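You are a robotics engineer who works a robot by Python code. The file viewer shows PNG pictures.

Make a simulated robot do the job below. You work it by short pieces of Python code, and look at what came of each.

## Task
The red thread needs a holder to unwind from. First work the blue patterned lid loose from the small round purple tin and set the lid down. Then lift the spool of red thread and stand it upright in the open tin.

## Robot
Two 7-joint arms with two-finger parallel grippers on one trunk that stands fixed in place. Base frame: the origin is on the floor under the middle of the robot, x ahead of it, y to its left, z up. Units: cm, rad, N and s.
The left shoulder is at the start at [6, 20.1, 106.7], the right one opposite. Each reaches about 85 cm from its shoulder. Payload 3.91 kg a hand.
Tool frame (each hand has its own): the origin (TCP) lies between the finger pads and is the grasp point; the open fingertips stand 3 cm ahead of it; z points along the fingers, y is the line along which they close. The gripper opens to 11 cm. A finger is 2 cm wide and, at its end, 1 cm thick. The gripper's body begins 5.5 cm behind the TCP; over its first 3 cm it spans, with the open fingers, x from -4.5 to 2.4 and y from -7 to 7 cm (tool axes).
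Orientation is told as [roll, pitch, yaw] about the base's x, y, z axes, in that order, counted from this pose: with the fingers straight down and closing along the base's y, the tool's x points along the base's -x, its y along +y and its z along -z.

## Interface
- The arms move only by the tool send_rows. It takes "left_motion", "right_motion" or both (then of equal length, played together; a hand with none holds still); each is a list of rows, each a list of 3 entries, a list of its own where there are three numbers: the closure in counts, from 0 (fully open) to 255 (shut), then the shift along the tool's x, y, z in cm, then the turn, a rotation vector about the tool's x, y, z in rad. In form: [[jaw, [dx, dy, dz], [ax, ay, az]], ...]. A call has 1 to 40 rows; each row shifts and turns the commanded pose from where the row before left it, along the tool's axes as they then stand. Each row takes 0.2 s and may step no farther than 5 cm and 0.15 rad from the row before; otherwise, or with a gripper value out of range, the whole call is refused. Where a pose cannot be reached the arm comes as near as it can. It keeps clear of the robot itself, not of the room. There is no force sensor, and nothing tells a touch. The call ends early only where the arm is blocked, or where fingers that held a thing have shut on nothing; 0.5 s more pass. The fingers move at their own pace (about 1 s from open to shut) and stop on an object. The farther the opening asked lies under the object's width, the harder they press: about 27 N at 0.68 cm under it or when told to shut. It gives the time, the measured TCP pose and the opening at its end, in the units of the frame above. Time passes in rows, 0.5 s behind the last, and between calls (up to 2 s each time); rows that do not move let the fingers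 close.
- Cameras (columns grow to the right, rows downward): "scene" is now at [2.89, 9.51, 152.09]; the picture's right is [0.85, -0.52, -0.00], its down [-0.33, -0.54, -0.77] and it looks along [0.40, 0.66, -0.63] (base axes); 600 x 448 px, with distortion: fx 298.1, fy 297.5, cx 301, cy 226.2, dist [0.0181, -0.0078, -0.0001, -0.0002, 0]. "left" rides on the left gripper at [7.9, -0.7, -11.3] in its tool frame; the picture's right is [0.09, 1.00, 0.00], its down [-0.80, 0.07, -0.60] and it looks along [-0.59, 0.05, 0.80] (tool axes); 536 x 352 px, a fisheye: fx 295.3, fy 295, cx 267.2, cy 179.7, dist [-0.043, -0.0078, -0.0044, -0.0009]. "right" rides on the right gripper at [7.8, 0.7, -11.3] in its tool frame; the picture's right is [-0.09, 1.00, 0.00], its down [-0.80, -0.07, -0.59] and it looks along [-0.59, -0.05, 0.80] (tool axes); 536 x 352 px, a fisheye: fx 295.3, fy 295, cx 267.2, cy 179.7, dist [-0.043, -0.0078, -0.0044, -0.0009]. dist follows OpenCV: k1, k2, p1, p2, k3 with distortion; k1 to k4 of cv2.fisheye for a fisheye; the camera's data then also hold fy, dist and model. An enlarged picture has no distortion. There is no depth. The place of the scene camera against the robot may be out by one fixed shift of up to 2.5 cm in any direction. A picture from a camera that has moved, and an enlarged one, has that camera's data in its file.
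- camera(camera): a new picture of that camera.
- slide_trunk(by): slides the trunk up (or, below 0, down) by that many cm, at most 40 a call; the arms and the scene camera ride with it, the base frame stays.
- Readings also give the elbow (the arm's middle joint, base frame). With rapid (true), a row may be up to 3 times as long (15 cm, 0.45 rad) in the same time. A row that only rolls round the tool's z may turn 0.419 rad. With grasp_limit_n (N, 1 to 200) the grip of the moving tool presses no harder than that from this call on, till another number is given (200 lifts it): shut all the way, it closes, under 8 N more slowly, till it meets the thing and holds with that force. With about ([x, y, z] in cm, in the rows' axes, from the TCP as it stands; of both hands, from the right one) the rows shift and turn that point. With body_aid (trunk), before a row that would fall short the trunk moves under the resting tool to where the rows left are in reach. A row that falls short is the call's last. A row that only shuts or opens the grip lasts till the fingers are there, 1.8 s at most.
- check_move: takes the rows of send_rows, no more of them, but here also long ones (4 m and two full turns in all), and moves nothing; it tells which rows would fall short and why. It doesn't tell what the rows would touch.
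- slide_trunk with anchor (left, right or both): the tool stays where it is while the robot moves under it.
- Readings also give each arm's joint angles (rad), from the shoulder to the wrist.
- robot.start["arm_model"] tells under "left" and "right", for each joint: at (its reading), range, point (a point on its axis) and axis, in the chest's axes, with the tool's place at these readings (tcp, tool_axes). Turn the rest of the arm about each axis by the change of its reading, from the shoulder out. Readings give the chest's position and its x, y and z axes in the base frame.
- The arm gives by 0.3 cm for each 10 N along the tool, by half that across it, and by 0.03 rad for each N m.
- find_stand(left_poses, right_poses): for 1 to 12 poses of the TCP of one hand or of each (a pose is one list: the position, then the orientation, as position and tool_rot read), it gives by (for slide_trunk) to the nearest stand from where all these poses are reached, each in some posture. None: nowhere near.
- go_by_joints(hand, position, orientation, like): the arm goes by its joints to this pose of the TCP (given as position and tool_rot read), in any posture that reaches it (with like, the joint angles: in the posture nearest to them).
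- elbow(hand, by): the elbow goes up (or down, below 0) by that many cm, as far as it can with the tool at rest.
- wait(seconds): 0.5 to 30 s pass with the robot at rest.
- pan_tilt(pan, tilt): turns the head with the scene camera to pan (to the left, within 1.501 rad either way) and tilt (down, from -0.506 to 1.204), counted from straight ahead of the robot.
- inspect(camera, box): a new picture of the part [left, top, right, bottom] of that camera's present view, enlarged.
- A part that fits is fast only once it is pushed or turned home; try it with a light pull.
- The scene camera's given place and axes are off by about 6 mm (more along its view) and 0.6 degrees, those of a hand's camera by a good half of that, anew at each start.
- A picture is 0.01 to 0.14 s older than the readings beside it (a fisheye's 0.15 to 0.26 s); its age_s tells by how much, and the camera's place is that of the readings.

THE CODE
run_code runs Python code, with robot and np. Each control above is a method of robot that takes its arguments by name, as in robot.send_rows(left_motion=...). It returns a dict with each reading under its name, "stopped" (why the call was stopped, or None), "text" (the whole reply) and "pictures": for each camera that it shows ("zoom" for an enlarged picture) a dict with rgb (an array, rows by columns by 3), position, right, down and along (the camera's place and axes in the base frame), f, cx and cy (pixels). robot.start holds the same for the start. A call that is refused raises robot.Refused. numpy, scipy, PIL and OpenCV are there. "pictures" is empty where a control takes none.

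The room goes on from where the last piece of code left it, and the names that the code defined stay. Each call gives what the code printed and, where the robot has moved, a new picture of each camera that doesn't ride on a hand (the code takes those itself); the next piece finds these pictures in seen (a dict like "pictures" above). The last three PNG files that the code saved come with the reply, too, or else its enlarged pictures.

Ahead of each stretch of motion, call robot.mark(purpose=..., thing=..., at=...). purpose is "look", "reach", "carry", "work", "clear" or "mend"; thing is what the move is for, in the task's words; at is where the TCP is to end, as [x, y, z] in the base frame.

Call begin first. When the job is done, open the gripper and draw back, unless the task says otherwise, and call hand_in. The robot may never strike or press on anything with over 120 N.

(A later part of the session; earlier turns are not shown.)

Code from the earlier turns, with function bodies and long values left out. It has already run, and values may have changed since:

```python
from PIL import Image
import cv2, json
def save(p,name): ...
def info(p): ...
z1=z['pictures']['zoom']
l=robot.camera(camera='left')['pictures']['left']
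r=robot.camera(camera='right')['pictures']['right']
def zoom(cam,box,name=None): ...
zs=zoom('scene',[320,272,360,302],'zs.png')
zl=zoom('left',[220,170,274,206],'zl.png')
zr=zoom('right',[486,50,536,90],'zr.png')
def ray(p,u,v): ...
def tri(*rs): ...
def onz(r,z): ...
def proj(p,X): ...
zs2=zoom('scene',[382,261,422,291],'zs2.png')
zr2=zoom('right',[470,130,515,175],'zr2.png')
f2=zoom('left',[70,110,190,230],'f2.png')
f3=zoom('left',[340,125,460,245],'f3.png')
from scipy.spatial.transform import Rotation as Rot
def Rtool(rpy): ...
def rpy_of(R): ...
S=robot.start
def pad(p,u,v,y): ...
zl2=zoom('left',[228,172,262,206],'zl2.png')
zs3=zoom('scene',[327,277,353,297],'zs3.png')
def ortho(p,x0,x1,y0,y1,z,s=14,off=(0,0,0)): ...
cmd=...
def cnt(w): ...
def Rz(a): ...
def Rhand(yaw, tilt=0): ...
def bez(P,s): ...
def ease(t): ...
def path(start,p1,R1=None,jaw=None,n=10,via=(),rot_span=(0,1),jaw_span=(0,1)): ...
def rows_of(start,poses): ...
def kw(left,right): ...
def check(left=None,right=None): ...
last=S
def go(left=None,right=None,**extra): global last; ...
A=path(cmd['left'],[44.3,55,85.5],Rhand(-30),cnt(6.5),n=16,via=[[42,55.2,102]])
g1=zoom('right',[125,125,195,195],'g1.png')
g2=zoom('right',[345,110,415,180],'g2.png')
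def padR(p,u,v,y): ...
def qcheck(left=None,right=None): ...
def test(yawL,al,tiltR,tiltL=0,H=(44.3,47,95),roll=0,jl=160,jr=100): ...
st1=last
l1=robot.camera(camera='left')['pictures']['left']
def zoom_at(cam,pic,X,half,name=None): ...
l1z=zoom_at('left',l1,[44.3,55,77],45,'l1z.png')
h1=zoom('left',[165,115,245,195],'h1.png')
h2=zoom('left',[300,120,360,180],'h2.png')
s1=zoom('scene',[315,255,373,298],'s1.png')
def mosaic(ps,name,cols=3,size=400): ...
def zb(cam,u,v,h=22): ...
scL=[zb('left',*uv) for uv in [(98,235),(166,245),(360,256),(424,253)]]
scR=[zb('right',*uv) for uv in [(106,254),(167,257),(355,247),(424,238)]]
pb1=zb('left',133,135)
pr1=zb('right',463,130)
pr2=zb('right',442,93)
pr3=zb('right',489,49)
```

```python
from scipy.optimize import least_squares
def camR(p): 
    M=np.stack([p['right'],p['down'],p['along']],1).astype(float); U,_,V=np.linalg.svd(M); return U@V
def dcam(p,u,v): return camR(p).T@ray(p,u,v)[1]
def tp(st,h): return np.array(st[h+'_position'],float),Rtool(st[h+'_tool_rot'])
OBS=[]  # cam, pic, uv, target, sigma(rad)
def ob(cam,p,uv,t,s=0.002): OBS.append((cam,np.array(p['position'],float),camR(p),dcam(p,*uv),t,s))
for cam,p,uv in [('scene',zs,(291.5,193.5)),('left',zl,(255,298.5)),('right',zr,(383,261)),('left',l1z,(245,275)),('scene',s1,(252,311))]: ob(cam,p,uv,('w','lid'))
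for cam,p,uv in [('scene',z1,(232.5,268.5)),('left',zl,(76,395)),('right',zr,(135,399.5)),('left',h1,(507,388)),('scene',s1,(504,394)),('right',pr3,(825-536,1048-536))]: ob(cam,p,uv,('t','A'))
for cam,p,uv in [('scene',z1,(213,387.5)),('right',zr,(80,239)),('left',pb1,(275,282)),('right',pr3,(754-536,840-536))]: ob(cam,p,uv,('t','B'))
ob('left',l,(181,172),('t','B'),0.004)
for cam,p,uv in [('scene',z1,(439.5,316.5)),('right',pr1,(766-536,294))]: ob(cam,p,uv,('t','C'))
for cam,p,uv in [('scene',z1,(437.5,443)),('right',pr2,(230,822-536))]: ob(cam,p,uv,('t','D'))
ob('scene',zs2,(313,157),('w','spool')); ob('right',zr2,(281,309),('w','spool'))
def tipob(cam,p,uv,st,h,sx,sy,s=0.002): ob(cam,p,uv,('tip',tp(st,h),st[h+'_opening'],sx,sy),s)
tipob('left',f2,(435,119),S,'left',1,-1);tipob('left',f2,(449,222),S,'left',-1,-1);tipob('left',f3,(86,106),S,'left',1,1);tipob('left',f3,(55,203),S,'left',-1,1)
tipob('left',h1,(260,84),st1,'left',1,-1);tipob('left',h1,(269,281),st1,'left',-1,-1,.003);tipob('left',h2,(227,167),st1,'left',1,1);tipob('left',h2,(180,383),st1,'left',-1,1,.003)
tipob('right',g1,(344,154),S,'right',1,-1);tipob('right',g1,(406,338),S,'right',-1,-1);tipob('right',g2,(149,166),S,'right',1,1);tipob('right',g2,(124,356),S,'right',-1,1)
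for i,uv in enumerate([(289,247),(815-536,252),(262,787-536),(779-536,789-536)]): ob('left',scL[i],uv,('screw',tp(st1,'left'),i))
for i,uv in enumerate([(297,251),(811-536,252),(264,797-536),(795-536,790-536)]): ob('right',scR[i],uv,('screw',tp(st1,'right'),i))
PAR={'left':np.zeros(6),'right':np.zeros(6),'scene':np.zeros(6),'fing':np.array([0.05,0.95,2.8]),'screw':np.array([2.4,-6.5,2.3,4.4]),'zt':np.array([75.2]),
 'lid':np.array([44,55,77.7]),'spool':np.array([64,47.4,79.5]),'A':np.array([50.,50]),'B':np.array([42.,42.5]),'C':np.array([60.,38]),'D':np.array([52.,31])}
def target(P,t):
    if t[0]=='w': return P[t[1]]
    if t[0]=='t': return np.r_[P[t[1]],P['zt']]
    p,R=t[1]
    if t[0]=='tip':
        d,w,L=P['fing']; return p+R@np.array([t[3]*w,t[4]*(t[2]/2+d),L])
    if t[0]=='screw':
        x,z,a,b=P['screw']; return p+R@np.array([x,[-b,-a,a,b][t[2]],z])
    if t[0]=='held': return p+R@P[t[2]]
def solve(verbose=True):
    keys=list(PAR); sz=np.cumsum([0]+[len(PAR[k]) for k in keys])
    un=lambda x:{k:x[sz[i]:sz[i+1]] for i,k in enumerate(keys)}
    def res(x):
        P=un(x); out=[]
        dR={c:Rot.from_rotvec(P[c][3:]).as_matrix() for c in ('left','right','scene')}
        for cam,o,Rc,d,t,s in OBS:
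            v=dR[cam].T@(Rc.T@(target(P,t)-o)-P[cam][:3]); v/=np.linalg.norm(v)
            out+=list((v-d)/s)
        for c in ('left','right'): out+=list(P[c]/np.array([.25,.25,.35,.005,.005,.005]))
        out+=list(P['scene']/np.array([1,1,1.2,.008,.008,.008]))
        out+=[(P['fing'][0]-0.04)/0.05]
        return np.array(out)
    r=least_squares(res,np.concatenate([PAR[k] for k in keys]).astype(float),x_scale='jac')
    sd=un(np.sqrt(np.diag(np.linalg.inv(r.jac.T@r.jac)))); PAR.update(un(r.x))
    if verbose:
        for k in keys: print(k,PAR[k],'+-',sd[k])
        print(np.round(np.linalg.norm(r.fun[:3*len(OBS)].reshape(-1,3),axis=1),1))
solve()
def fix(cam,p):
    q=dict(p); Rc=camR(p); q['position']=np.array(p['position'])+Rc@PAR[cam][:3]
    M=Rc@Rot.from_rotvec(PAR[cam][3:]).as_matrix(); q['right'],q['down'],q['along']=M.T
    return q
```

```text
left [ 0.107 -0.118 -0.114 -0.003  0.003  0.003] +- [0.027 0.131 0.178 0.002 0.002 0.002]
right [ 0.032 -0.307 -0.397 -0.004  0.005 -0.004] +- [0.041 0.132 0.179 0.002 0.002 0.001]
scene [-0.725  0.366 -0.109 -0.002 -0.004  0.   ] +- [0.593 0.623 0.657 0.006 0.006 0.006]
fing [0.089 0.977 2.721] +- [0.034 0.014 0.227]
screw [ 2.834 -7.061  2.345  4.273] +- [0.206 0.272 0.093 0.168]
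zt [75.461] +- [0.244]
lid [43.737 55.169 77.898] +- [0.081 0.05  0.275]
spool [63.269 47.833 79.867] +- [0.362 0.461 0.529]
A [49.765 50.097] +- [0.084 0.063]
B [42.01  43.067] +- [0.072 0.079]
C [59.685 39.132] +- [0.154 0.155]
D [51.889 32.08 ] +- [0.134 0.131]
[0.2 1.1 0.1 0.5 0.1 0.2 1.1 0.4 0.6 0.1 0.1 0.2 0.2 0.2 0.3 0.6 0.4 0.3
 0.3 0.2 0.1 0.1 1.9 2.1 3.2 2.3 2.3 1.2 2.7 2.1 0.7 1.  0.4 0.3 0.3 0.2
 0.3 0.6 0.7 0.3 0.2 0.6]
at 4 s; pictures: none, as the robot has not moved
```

```python
def circ(c,r,R=np.eye(3),n=90):
    t=np.linspace(0,2*np.pi,n,endpoint=False); return np.array(c)+(np.stack([np.cos(t),np.sin(t),0*t],1)*r)@R.T
def overlay(cam,p,sets,name=None,k=2):
    im=cv2.resize(p['rgb'],None,fx=k,fy=k,interpolation=cv2.INTER_CUBIC); q=fix(cam,p)
    cols=[(0,255,0),(255,255,0),(255,0,0),(0,255,255),(255,0,255),(255,255,255)]
    for i,P in enumerate(sets):
        for u,v in proj(q,P):
            if abs(u)<5000 and abs(v)<5000: cv2.circle(im,(int(round((u+.5)*k-.5)),int(round((v+.5)*k-.5))),1,cols[i%6],-1)
    if name: Image.fromarray(im).save(name)
    return im
def tinsets(c,R=np.eye(3),rl=2.06,rb=1.99,hs=0.75,H=2.45):
    z=R[:,2]; return [circ(c,rl,R),circ(c-z*hs,rl,R),circ(c-z*H,rb,R)]
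c=PAR['lid']
overlay('scene',zs3,tinsets(c),'a.png'); overlay('left',l1z,tinsets(c),'b.png'); overlay('left',zl2,tinsets(onz(ray(fix('left',zl2),268,292),c[2])),'c.png')
for p,uv,st,sy in [(f2,(435,119),S,-1),(f2,(449,222),S,-1),(f3,(86,106),S,1),(f3,(55,203),S,1),(h1,(260,84),st1,-1),(h1,(269,281),st1,-1),(h2,(227,167),st1,1),(h2,(180,383),st1,1)]:
    o,d=ray(fix('left',p),*uv); P,R=tp(st,'left'); print(onz((R.T@(o-P),R.T@d),2.72))
```

```text
[ 0.942 -5.644  2.72 ]
[-1.002 -5.663  2.72 ]
[0.937 5.479 2.72 ]
[-0.984  5.496  2.72 ]
[ 1.023 -3.276  2.72 ]
[-0.944 -3.287  2.72 ]
[1.019 3.419 2.72 ]
[-1.034  3.447  2.72 ]
at 4 s; pictures: a.png, b.png, c.png
```

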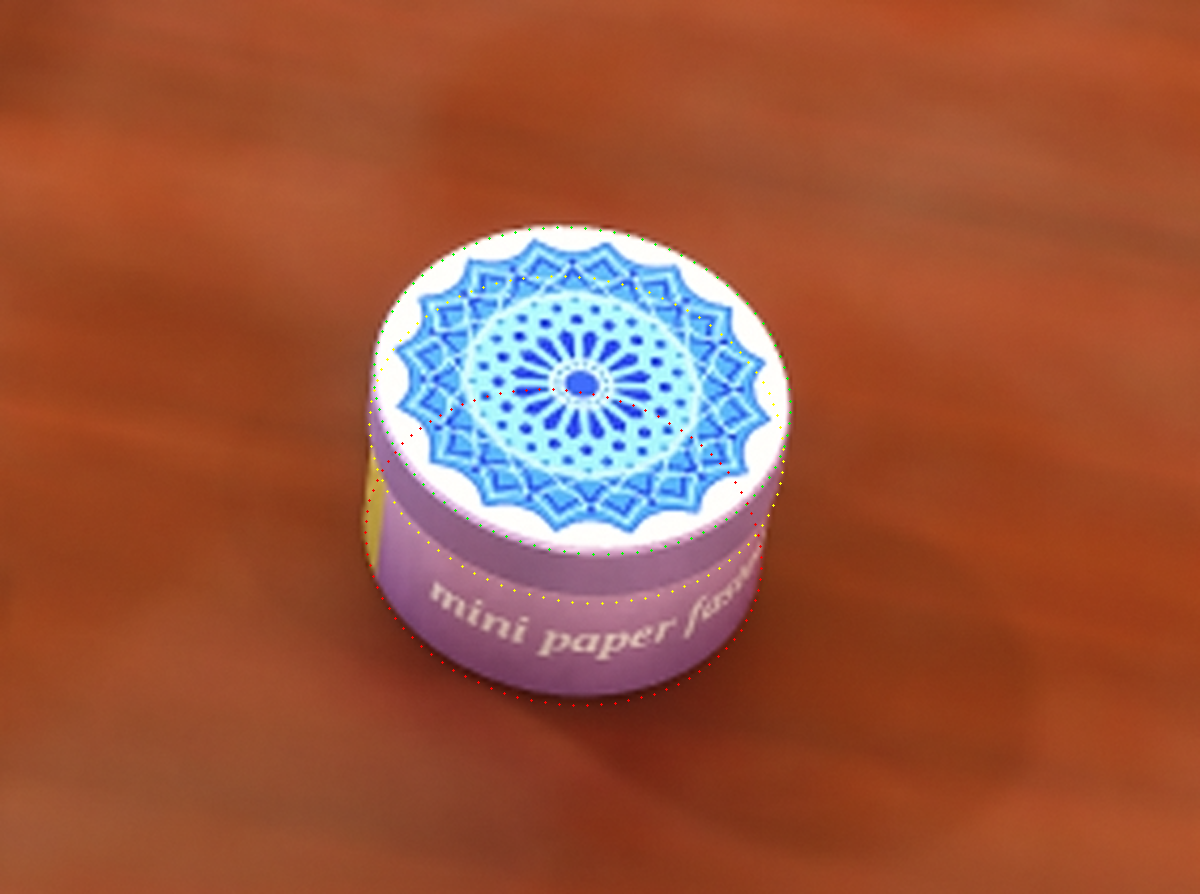

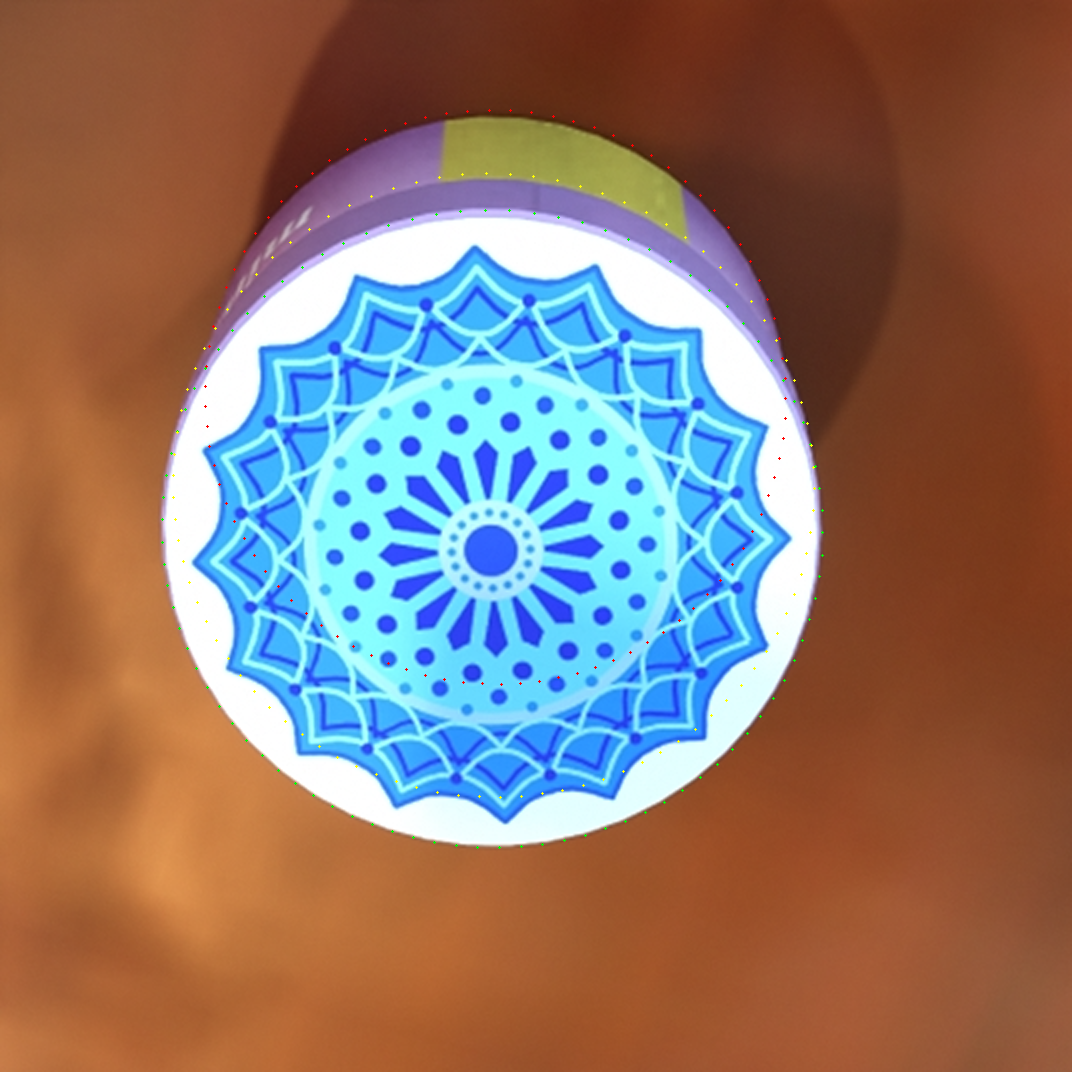

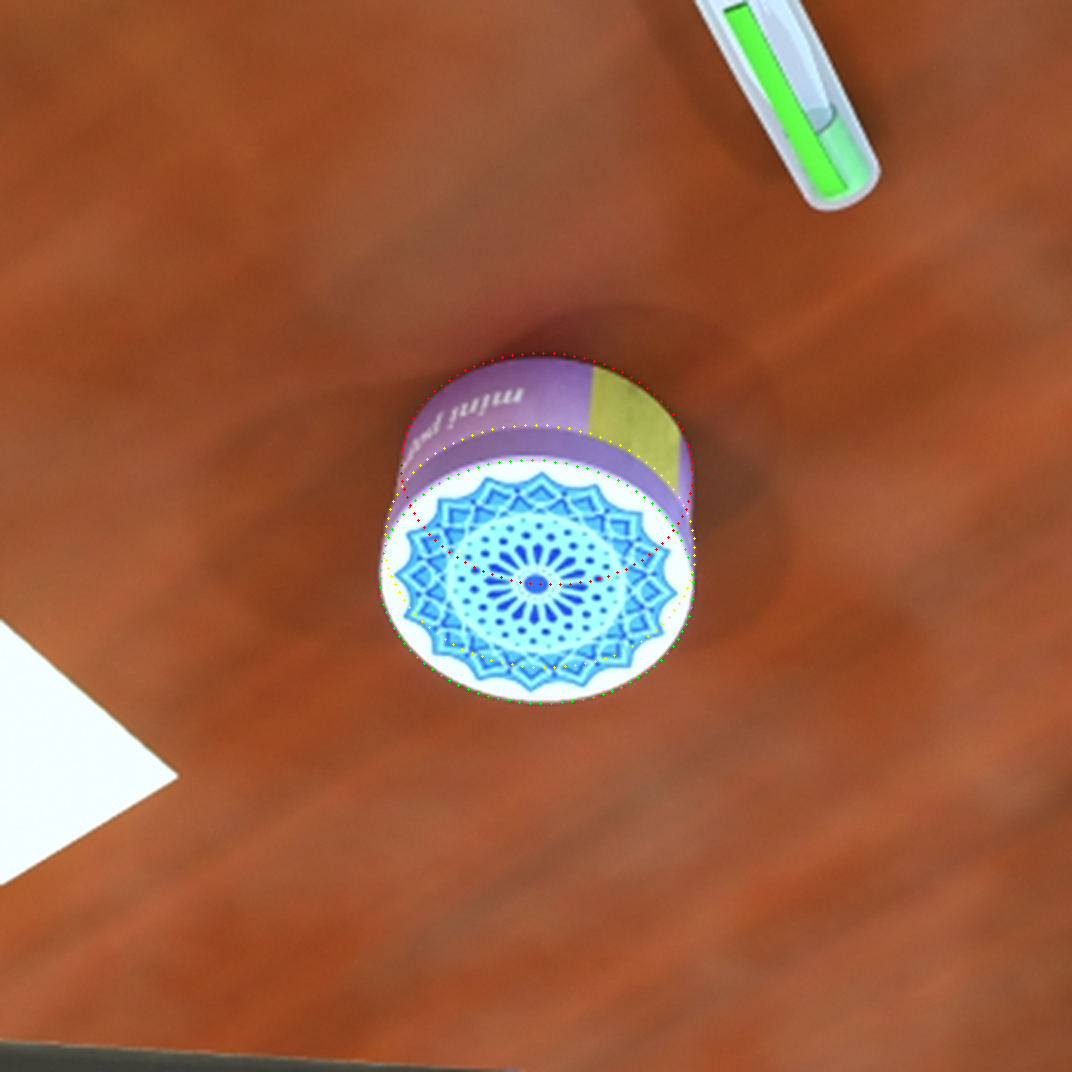

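```python
robot.mark(purpose='reach',thing='blue patterned lid',at=[43.74,55.17,79.97])
go(left=path(cmd['left'],[43.74,55.17,79.95],jaw=cnt(5.2),n=8,via=[[43.74,55.17,83.5]]))
st2=last
l2=robot.camera(camera='left')['pictures']['left']
l2z=zoom_at('left',l2,PAR['lid'],70)
def tips(st,h,back=0):
    P,R=tp(st,h); d,w,L=PAR['fing']; o=st[h+'_opening']/2+d
    return np.array([P+R@np.array([x,sy*o,L-back]) for sy in (-1,1) for x in np.linspace(-w,w,15)])
TS=dict(rl=2.06,rb=1.98,hs=0.65,H=2.37)
overlay('left',l2z,tinsets(PAR['lid'],**TS)+[tips(st2,'left')],'a.png')
s2=zoom('scene',[319,267,361,298]); overlay('scene',s2,tinsets(PAR['lid'],**TS)+[tips(st2,'left')],'b.png')
r2=zoom('right',[500,52,536,88]); overlay('right',r2,tinsets(PAR['lid'],**TS)+[tips(st2,'left')],'c.png')
```

```text
left_motion 8 max step 1.12 0.0
time_s: 6.2
left_position: [43.71, 55.14, 80.03]
left_tool_rot: [0.001, 0.005, -0.52]
left_opening: 5.2
left_joint angles: [0.82, 0.824, 0.124, 1.314, -0.487, 0.82, -0.963]
left_elbow: [22.9, 45.01, 121.86]
right_position: [44.51, 2.09, 107.46]
right_tool_rot: [-0.002, 0.001, 0.002]
right_opening: 11.0
right_joint angles: [-0.763, 0.637, -0.201, 1.429, -0.178, 1.288, 0.656]
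right_elbow: [20.66, -16.37, 136.95]
left joints allow a turn about the tool's z of: [2.269, -4.887]
trunk travel left (down, up): [-51.1, 7.9]
chest position: [0.2, 0.08, 106.63]
chest axes: [[1.0, 0.0, -0.0019], [0.0, 1.0, -0.0015], [0.0019, 0.0015, 1.0]]
head pan, tilt: [1.021, 0.686]
stopped: None
left meas-cmd [-0.03 -0.03  0.08] [0.003 0.004 0.004]
right meas-cmd [-0.02  0.03 -0.01] [-0.     0.001  0.   ]
at 6 s; pictures: scene, a.png, b.png, c.png
```

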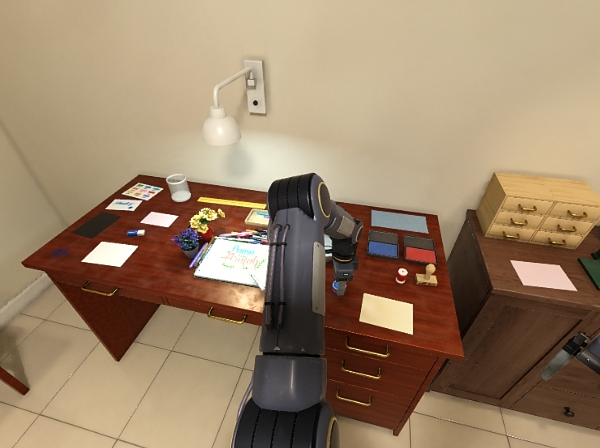

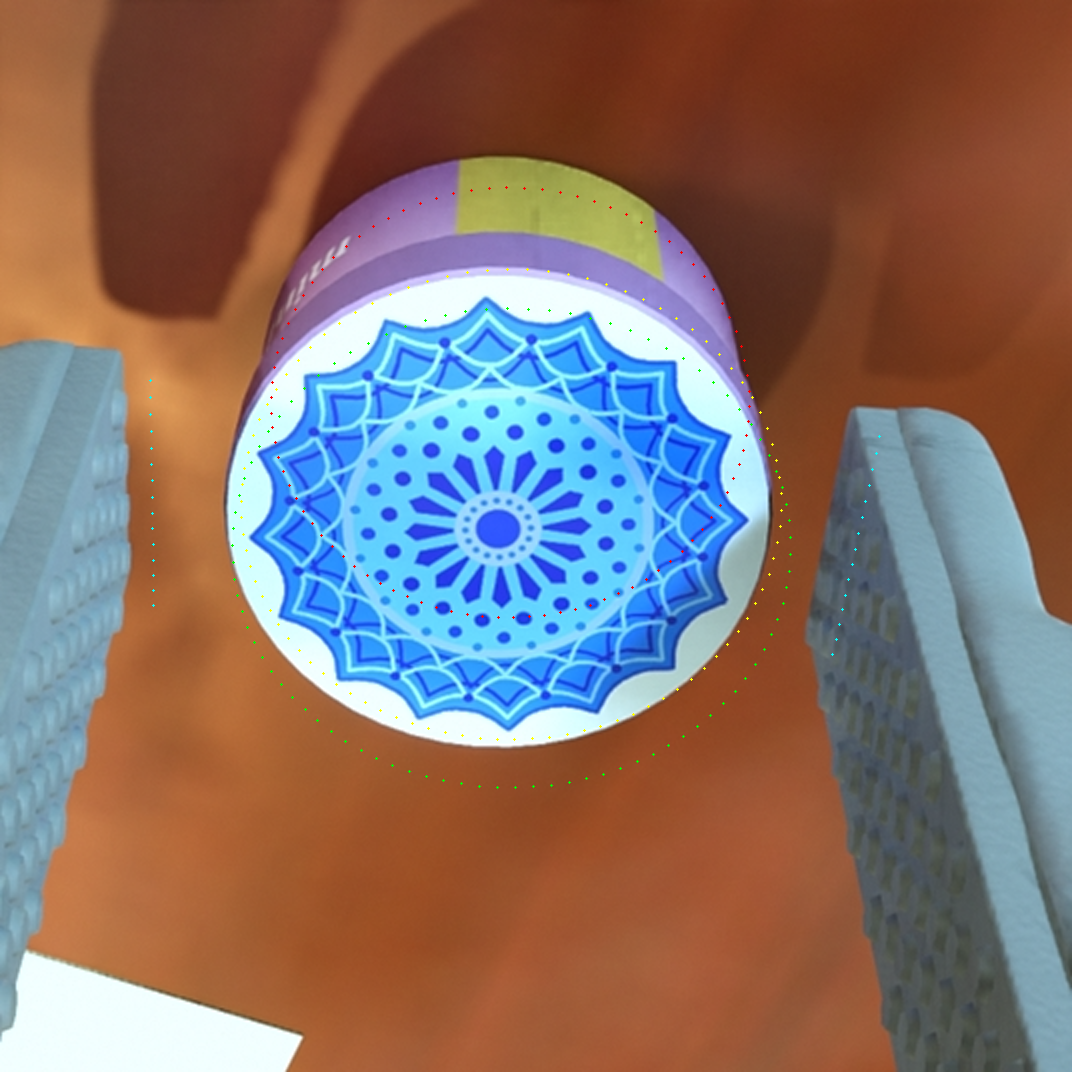

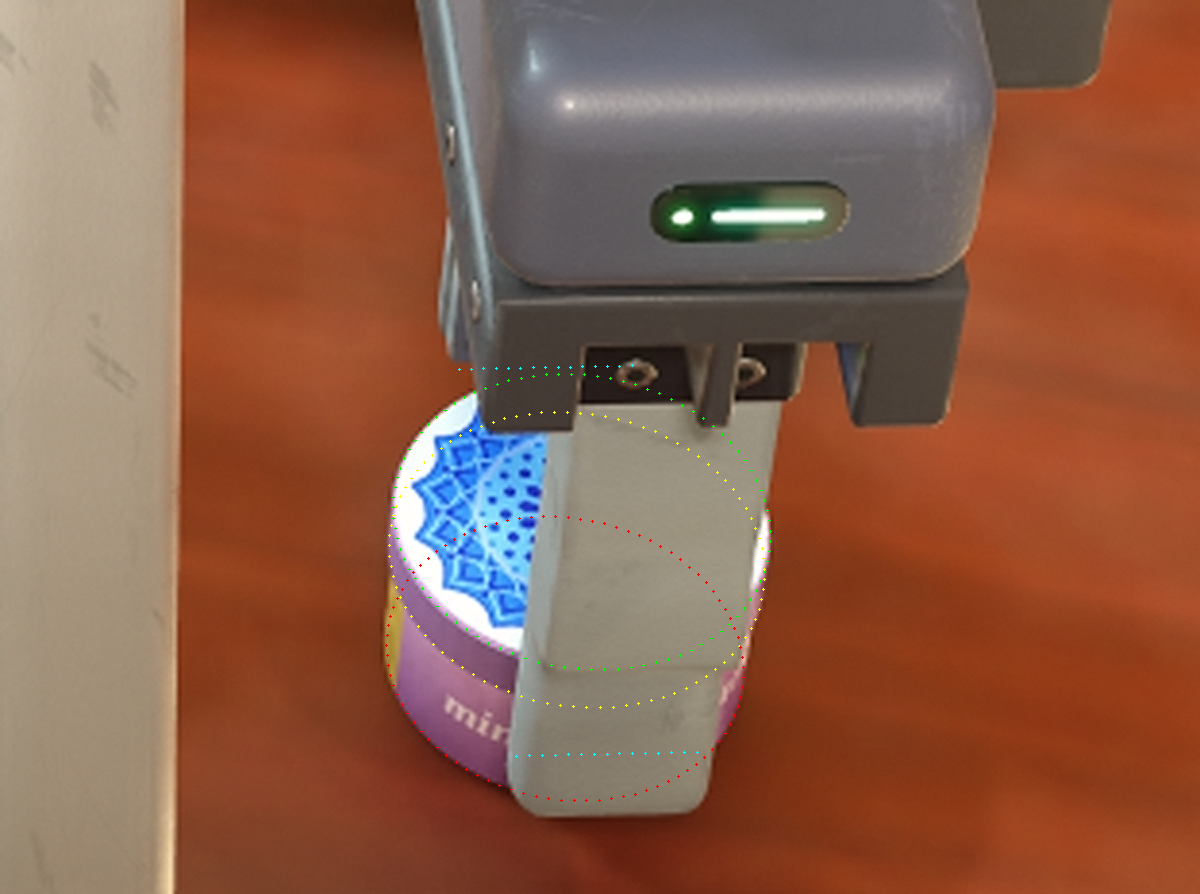

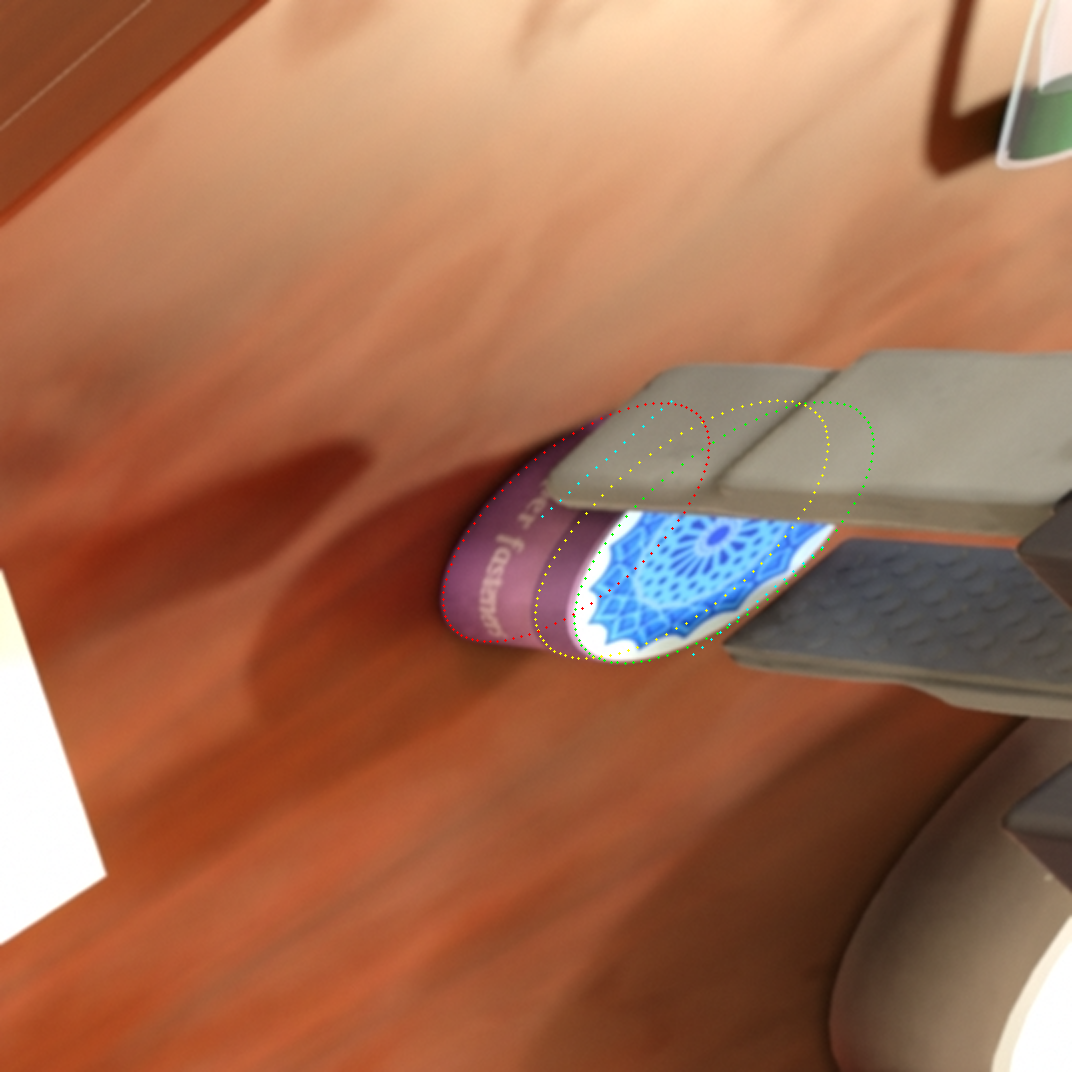

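```python
def synth(raw,z):
    h,w=z['rgb'].shape[:2]; U,V=np.meshgrid(np.arange(w),np.arange(h))
    d=((U-z['cx'])/z['f'])[...,None]*np.array(raw['right'])+((V-z['cy'])/z['f'])[...,None]*np.array(raw['down'])+np.array(raw['along'])
    uv=proj(raw,d.reshape(-1,3)+raw['position']).astype(np.float32)
    return cv2.remap(raw['rgb'],uv[:,0].reshape(h,w),uv[:,1].reshape(h,w),cv2.INTER_CUBIC)
def align(raw,z):
    a=cv2.cvtColor(synth(raw,z),cv2.COLOR_RGB2GRAY).astype(np.float32); b=cv2.cvtColor(z['rgb'],cv2.COLOR_RGB2GRAY).astype(np.float32)
    W=np.eye(2,3,dtype=np.float32)
    for s in (12,6,3):
        cc,W=cv2.findTransformECC(cv2.GaussianBlur(b,(0,0),s),cv2.GaussianBlur(a,(0,0),s),W,cv2.MOTION_AFFINE,(3,100,1e-6))
    return cc,W
for n,raw,z_ in [('l2z',l2,l2z),('l1z',l1,l1z),('h1',l1,h1),('h2',l1,h2),('f2',l,f2),('f3',l,f3),('zl',l,zl),('zr2',r,zr2),('g1',r,g1),('g2',r,g2)]:
    try:
        cc,W=align(raw,z_); print(n,round(cc,3),W[:,:2].ravel(),(W@[268,268,1]-268)/z_['f'],z_['f'])
    except Exception as e: print(n,'fail')
info(l2);info(l2z)
for p,st in ((l,S),(l1,st1),(l2,st2),(l2z,st2)):
    P,R=tp(st,'left'); print(R.T@(p['position']-P),(R.T@camR(p)).ravel())
overlay('left',l2,tinsets(PAR['lid'],**TS)+[tips(st2,'left')],'a.png',k=3)
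```

```text
l2z 0.97 [ 1.001 -0.001  0.006  0.997] [-0.002 -0.002] 1059.1
l1z 0.98 [1.003 0.002 0.001 1.002] [-0.002 -0.002] 1590.8
h1 0.995 [1.009 0.005 0.002 0.993] [-0.002 -0.003] 1817.8
h2 0.976 [ 1.017 -0.013 -0.004  1.001] [-0.003 -0.001] 1999.5
f2 0.993 [ 0.996 -0.005 -0.     1.003] [-0.002 -0.002] 939.8
f3 0.978 [0.997 0.004 0.001 0.998] [-0.003 -0.001] 964.0
zl 0.968 [1.005 0.014 0.016 1.025] [-0.002 -0.002] 1999.5
zr2 0.959 [ 1.006 -0.006 -0.001  1.   ] [-0.    -0.001] 1447.8
g1 0.993 [ 0.989 -0.002 -0.001  0.989] [-0.002 -0.002] 1867.5
g2 0.963 [ 0.991 -0.011 -0.018  0.983] [-0.003 -0.003] 1798.0
{'position': array([36.34, 58.39, 91.29]), 'right': array([0.418, 0.908, 0.001]), 'down': array([ 0.732, -0.338,  0.591]), 'along': array([ 0.537, -0.247, -0.806]), 'f': 295.3, 'cx': 267.2, 'cy': 179.7, 'fy': 295.0, 'dist': array([-0.043, -0.008, -0.004, -0.001]), 'model': 'fisheye', 'age_s': 0.177, 'rgb': (352, 536, 3)}
{'position': array([36.34, 58.39, 91.29]), 'right': array([0.418, 0.908, 0.001]), 'down': array([ 0.732, -0.338,  0.591]), 'along': array([ 0.537, -0.247, -0.806]), 'f': 1059.1, 'cx': 256.3, 'cy': 373.3, 'age_s': 0.177, 'rgb': (536, 536, 3)}
[  7.831  -0.733 -11.251] [ 0.089 -0.801 -0.592  0.996  0.071  0.054 -0.001 -0.595  0.804]
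[  7.968  -0.521 -11.367] [ 0.088 -0.8   -0.593  0.996  0.072  0.051  0.002 -0.595  0.803]
[  8.067  -0.83  -11.221] [ 0.088 -0.8   -0.593  0.996  0.071  0.052  0.    -0.595  0.803]
[  8.067  -0.83  -11.221] [ 0.088 -0.8   -0.593  0.996  0.071  0.052  0.    -0.595  0.803]
at 6 s; pictures: a.png
```

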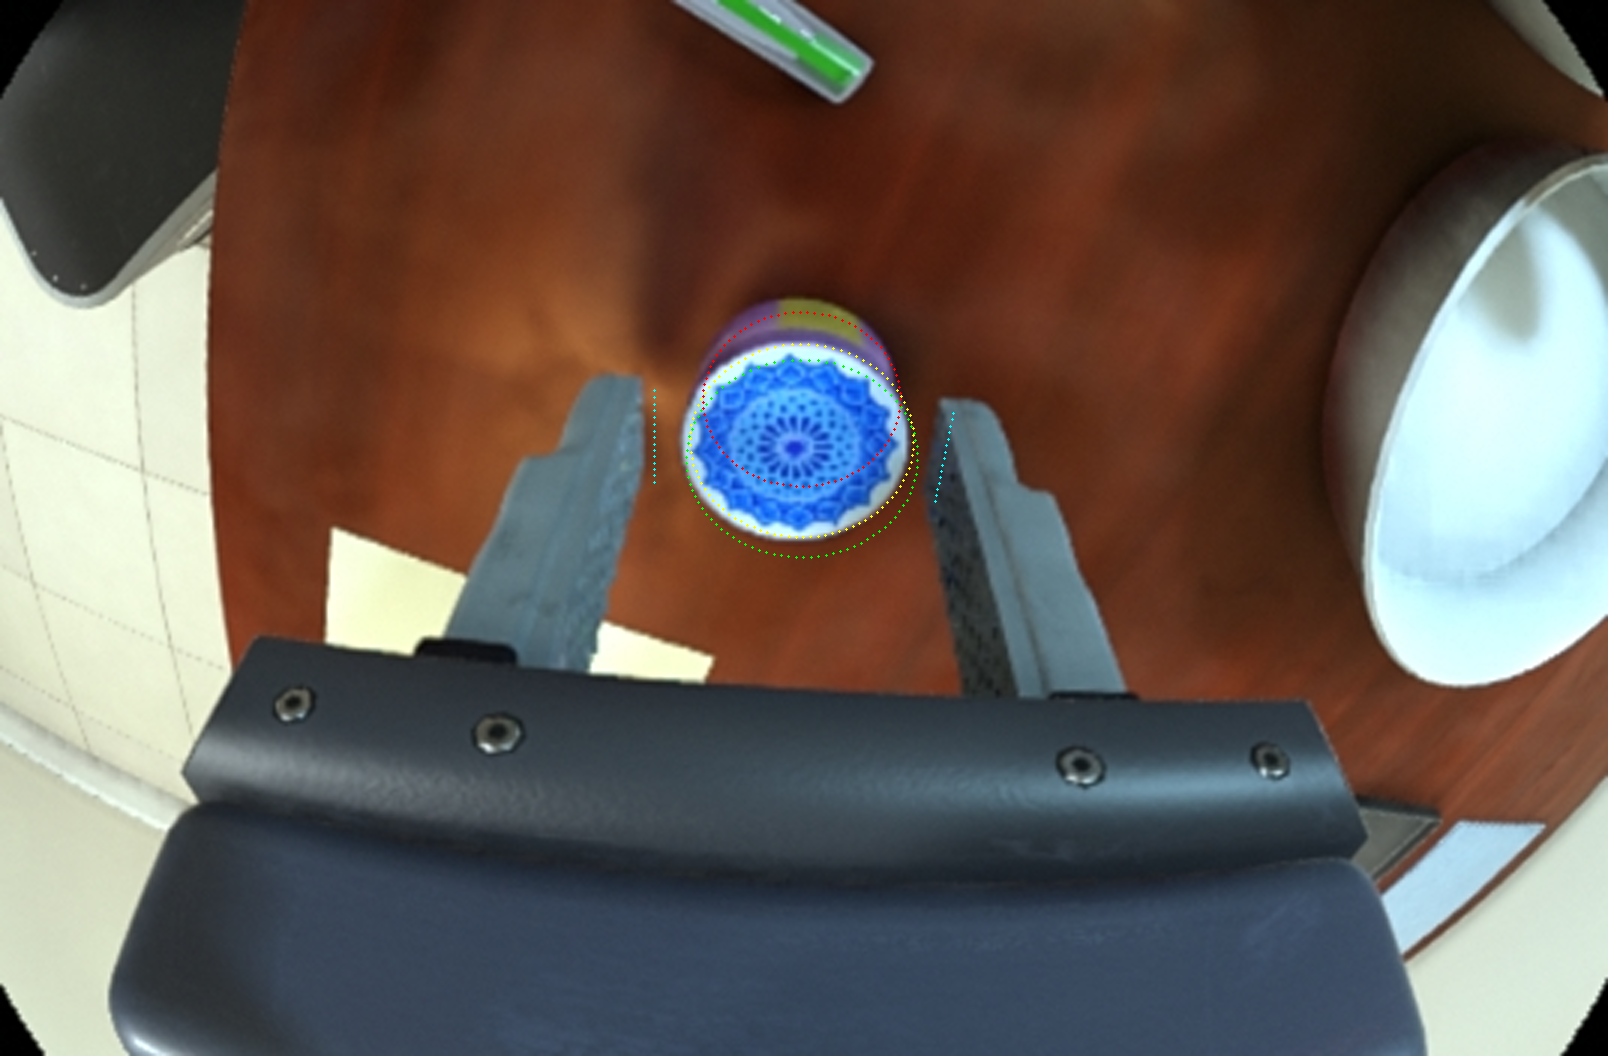

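```python
ST={'0':S,'1':st1,'2':st2}
NOM={}
for h,ps in (('left',[(l,S),(l1,st1),(l2,st2)]),('right',[(r,S),(pr1,st1),(r2,st2)])):
    ts=[];Rs=[]
    for p,st in ps:
        P,R=tp(st,h); ts.append(R.T@(p['position']-P)); Rs.append(R.T@camR(p))
    print(h,np.array(ts))
    NOM[h]=(np.array([7.9,-0.7,-11.3] if h=='left' else [7.8,0.7,-11.3]),Rot.from_matrix(Rs).mean().as_matrix())
print(zs['position'],s1['position'],s2['position'],zs['along'],s1['along'],s2['along'])
im=cv2.resize(r2['rgb'][150:380,200:480],None,fx=4,fy=4,interpolation=cv2.INTER_CUBIC); Image.fromarray(im).save('a.png')
```

```text
left [[  7.831  -0.733 -11.251]
 [  7.968  -0.521 -11.367]
 [  8.067  -0.83  -11.221]]
right [[  7.809   0.583 -11.341]
 [  7.81    0.593 -11.333]
 [  7.81    0.593 -11.333]]
[  2.89   9.51 152.09] [  3.     9.55 152.01] [  3.01   9.55 152.01] [ 0.404  0.659 -0.635] [ 0.404  0.659 -0.635] [ 0.404  0.659 -0.635]
at 6 s; pictures: a.png
```

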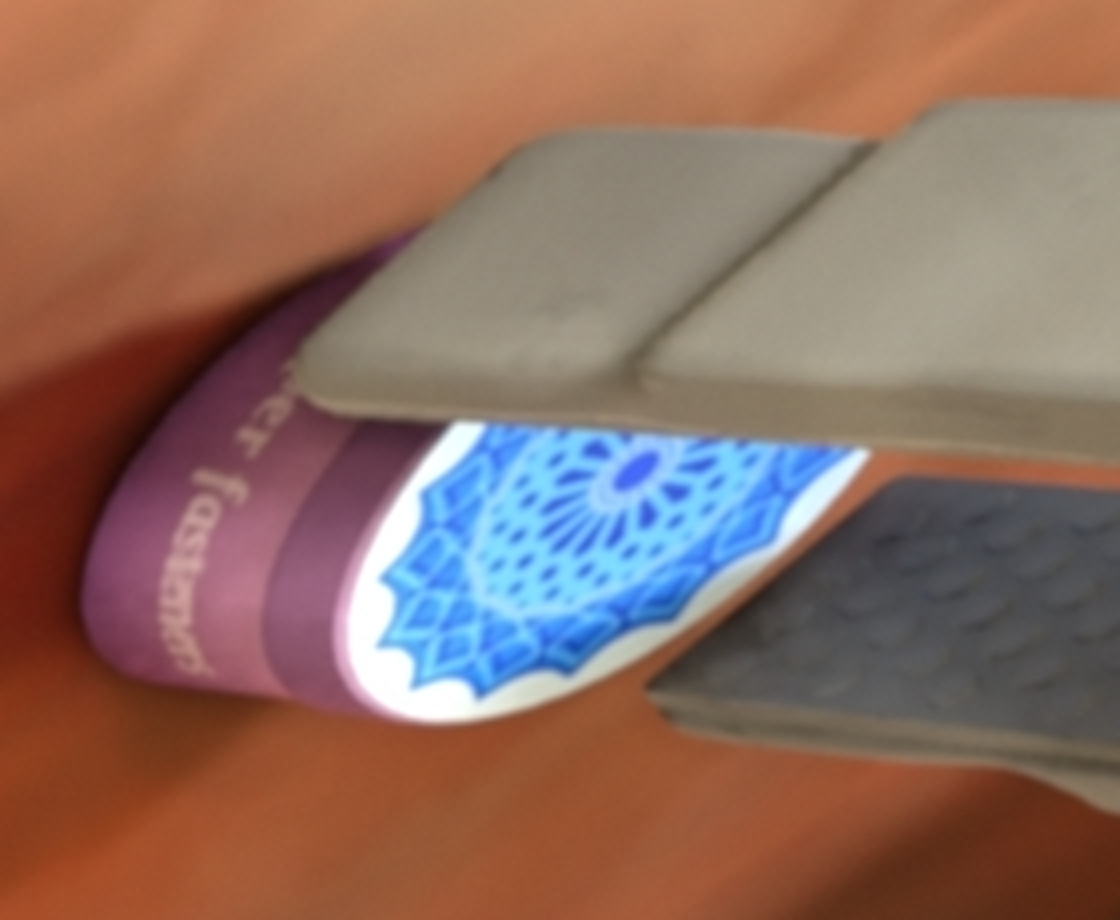

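```python
OBS=[]
def ob(cam,k,p,uv,t,s=0.0015):
    d=dcam(p,*uv)
    OBS.append((cam,k,np.array(p['position'],float),camR(p),d,t,s))
h_=lambda u,v:((u+.5)/2-.5,(v+.5)/2-.5)
for cam,k,p,uv in [('scene','0',zs,(291.5,193.5)),('left','0',zl,(255,298.5)),('right','0',zr,(383,261)),('left','1',l1z,(245,275)),('scene','1',s1,(252,311)),('left','2',l2z,h_(497,528))]: ob(cam,k,p,uv,('w','lid'),.001)
ob('right','0',r2,(200+636/4-.4,150+469/4-.4),('w','lid'),.0006)
for cam,k,p,uv in [('scene','0',z1,(232.5,268.5)),('left','0',zl,(76,395)),('right','0',zr,(135,399.5)),('left','1',h1,(507,388)),('scene','1',s1,(504,394)),('right','0',pr3,(825-536,1048-536)),('left','2',l2z,h_(303,1037))]: ob(cam,k,p,uv,('t','A'))
for cam,k,p,uv in [('scene','0',z1,(213,387.5)),('right','0',zr,(80,239)),('left','1',pb1,(275,282)),('right','0',pr3,(754-536,840-536))]: ob(cam,k,p,uv,('t','B'))
ob('left','0',l,(181,172),('t','B'),0.004)
for cam,p,uv in [('scene',z1,(439.5,316.5)),('right',pr1,(766-536,294))]: ob(cam,'0',p,uv,('t','C'))
for cam,p,uv in [('scene',z1,(437.5,443)),('right',pr2,(230,822-536))]: ob(cam,'0',p,uv,('t','D'))
ob('scene','0',zs2,(313,157),('w','spool')); ob('right','0',zr2,(281,309),('w','spool'))
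for i,(u1,u2) in enumerate(zip([(474,247),(791,538),(506,824),(192,561)],[(486,297),(748,520),(508,731),(249,537)])):
    ob('left','1',l1z,h_(*u1),('star',i),.001); ob('left','2',l2z,h_(*u2),('star',i),.001)
def tip4(h,k,pa,a1,a2,pb,b1,b2,s=.0015):
    ob(h,k,pa,a1,('tip',h,k,1,-1),s);ob(h,k,pa,a2,('tip',h,k,-1,-1),2*s);ob(h,k,pb,b1,('tip',h,k,1,1),s);ob(h,k,pb,b2,('tip',h,k,-1,1),2*s)
tip4('left','0',f2,(435,119),(449,222),f3,(86,106),(55,203))
tip4('left','1',h1,(260,84),(269,281),h2,(227,167),(180,383))
tip4('left','2',l2z,h_(121,351),h_(128,578),l2z,h_(851,407),h_(805,632))
tip4('right','0',g1,(344,154),(406,338),g2,(149,166),(124,356))
ob('right','0',r2,(361,322.2),('tip','left','2',-1,1),.0007);ob('right','0',r2,(423,268.7),('tip','left','2',1,1),.0007);ob('right','0',r2,(283.5,253.5),('tip','left','2',-1,-1),.0012)
for i,uv in enumerate([(289,247),(815-536,252),(262,787-536),(779-536,789-536)]): ob('left','1',scL[i],uv,('screw','left','1',i))
for i,uv in enumerate([(297,251),(811-536,252),(264,797-536),(795-536,790-536)]): ob('right','0',scR[i],uv,('screw','right','0',i))
PAR['star']=np.array([1.85,2.6])
for k in ('left0','left1','left2','right0'): PAR['e'+k]=np.zeros(6)
def tool(P,h,k):
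    p,R=tp(ST[k],h); e=P.get('e'+h+k,np.zeros(6)); return p+e[:3],Rot.from_rotvec(e[3:]).as_matrix()@R
def target(P,t):
    if t[0]=='w': return P[t[1]]
    if t[0]=='t': return np.r_[P[t[1]],P['zt']]
    if t[0]=='star':
        a=P['star'][1]-t[1]*np.pi/2; return P['lid']+P['star'][0]*np.array([np.cos(a),np.sin(a),0])
    p,R=tool(P,t[1],t[2])
    if t[0]=='tip':
        d,w,L=P['fing']; return p+R@np.array([t[3]*w,t[4]*(ST[t[2]][t[1]+'_opening']/2+d),L])
    if t[0]=='screw':
        x,z,a,b=P['screw']; return p+R@np.array([x,[-b,-a,a,b][t[3]],z])
    if t[0]=='held': return p+R@P[t[3]]
def solve(verbose=True):
    keys=list(PAR); sz=np.cumsum([0]+[len(PAR[k]) for k in keys])
    un=lambda x:{k:x[sz[i]:sz[i+1]] for i,k in enumerate(keys)}
    def res(x):
        P=un(x); out=[]
        dR={c:Rot.from_rotvec(P[c][3:]).as_matrix() for c in ('left','right','scene')}
        for cam,k,o,Rc,d,t,s in OBS:
            if cam!='scene':
                p,R=tool(P,cam,k); o=p+R@NOM[cam][0]; Rc=R@NOM[cam][1]
            v=dR[cam].T@(Rc.T@(target(P,t)-o)-P[cam][:3]); v/=np.linalg.norm(v)
            out+=list((v-d)/s)
        for c in ('left','right'): out+=list(P[c]/np.array([.25,.25,.35,.005,.005,.005]))
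        out+=list(P['scene']/np.array([1,1,1.2,.008,.008,.008]))
        for k in keys:
            if k[0]=='e': out+=list(P[k]/np.array([.07,.07,.07,.002,.002,.002]))
        out+=[(P['fing'][0]-0.04)/0.05]
        return np.array(out)
    r=least_squares(res,np.concatenate([PAR[k] for k in keys]).astype(float),x_scale='jac',max_nfev=15)
    sd=un(np.sqrt(np.diag(np.linalg.inv(r.jac.T@r.jac)))); PAR.update(un(r.x))
    if verbose:
        for k in keys: print(k,PAR[k],'+-',sd[k])
        print(np.round(np.linalg.norm(r.fun[:3*len(OBS)].reshape(-1,3),axis=1),1))
solve()
p,R=tool(PAR,'left','2'); print('lid in tool',R.T@(PAR['lid']-p),'tip',PAR['fing'][2])
```

```text
left [ 0.259 -0.041 -0.087  0.    -0.001  0.002] +- [0.027 0.129 0.175 0.002 0.002 0.001]
right [ 0.033 -0.214 -0.343  0.    -0.    -0.004] +- [0.036 0.129 0.175 0.003 0.002 0.001]
scene [-0.648  0.522  0.051 -0.002 -0.004 -0.   ] +- [0.575 0.602 0.51  0.006 0.006 0.005]
fing [0.068 0.973 2.674] +- [0.02  0.012 0.22 ]
screw [ 2.235 -6.609  2.56   4.665] +- [0.167 0.252 0.075 0.137]
zt [75.222] +- [0.23]
lid [43.865 55.118 77.607] +- [0.056 0.049 0.229]
spool [63.423 47.798 79.472] +- [0.27  0.351 0.424]
A [49.874 50.019] +- [0.069 0.058]
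B [42.079 42.974] +- [0.067 0.071]
C [59.802 39.028] +- [0.122 0.123]
D [51.998 32.01 ] +- [0.107 0.104]
star [1.883 2.749] +- [0.011 0.004]
eleft0 [ 0.009 -0.012  0.004 -0.    -0.    -0.   ] +- [0.066 0.062 0.067 0.002 0.002 0.002]
eleft1 [ 0.022  0.094 -0.041  0.001 -0.    -0.   ] +- [0.049 0.047 0.06  0.002 0.002 0.002]
eleft2 [-0.03  -0.084  0.034 -0.001 -0.     0.   ] +- [0.051 0.047 0.058 0.002 0.002 0.002]
eright0 [ 0.003  0.001  0.005  0.     0.    -0.   ] +- [0.065 0.068 0.067 0.002 0.002 0.002]
[0.3 0.3 0.7 0.1 0.1 0.4 0.2 0.2 0.  0.1 0.2 0.3 0.4 0.3 0.3 0.3 0.  0.5
 0.5 0.5 0.4 0.3 0.2 0.2 0.1 0.5 0.6 0.4 0.1 0.6 0.1 0.6 0.3 0.5 0.3 0.5
 0.5 0.5 0.2 0.3 1.3 0.6 0.2 0.6 0.6 0.4 0.6 0.5 0.5 0.6 0.7 0.2 0.1 0.
 0.1 0.2 0.2 0.1 0.  0.3]
lid in tool [-0.141  0.144  2.456] tip 2.6739729333398903
at 6 s; pictures: none, as the robot has not moved
```

```python
def fix(cam,p,k=None,st=None):
    q=dict(p); Rc=camR(p); o=np.array(p['position'],float)
    if cam!='scene':
        P,R=tool(PAR,cam,k) if k else tp(st or last,cam); o=P+R@NOM[cam][0]; Rc=R@NOM[cam][1]
    q['position']=o+Rc@PAR[cam][:3]
    M=Rc@Rot.from_rotvec(PAR[cam][3:]).as_matrix(); q['right'],q['down'],q['along']=M.T
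    return q
tgt=cmd['left'][0]+cmd['left'][1]@np.array([-0.14,0.14,0.40]); print(tgt)
robot.mark(purpose='reach',thing='blue patterned lid',at=[float(x) for x in tgt])
P=path(cmd['left'],tgt,n=3)
P+=[[tgt,cmd['left'][1],255]]
go(left=P,grasp_limit_n=22)
st3=last; ST['3']=st3; cmd_grip=tgt.copy()
l3z=zoom('left',[195,80,335,220]); overlay('left',l3z,tinsets(PAR['lid'],**TS)+[tips(st3,'left')],'a.png')
s3=zoom('scene',[319,267,361,298]); overlay('scene',s3,tinsets(PAR['lid'],**TS)+[tips(st3,'left')],'b.png')
r3=zoom('right',[500,52,536,88]); overlay('right',r3,tinsets(PAR['lid'],**TS)+[tips(st3,'left')],'c.png')
```

```text
[43.931 55.221 79.55 ]
left_motion 4 max step 0.22 0.0
time_s: 7.8
left_position: [43.85, 55.14, 79.6]
left_tool_rot: [-0.004, 0.006, -0.52]
left_opening: 4.11
left_joint angles: [0.819, 0.84, 0.124, 1.297, -0.485, 0.827, -0.965]
left_elbow: [22.89, 45.2, 121.8]
right_position: [44.51, 2.09, 107.46]
right_tool_rot: [-0.002, 0.001, 0.002]
right_opening: 11.0
right_joint angles: [-0.763, 0.637, -0.201, 1.429, -0.178, 1.288, 0.656]
right_elbow: [20.66, -16.37, 136.95]
left joints allow a turn about the tool's z of: [2.269, -4.887]
trunk travel left (down, up): [-51.1, 7.9]
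chest position: [0.19, 0.08, 106.63]
chest axes: [[1.0, 0.0, -0.0019], [0.0, 1.0, -0.0015], [0.0019, 0.0015, 1.0]]
head pan, tilt: [1.021, 0.686]
stopped: None
left meas-cmd [-0.081 -0.081  0.05 ] [-0.     0.007  0.004]
right meas-cmd [-0.02  0.03 -0.01] [-0.     0.001  0.   ]
at 8 s; pictures: scene, a.png, b.png, c.png
```

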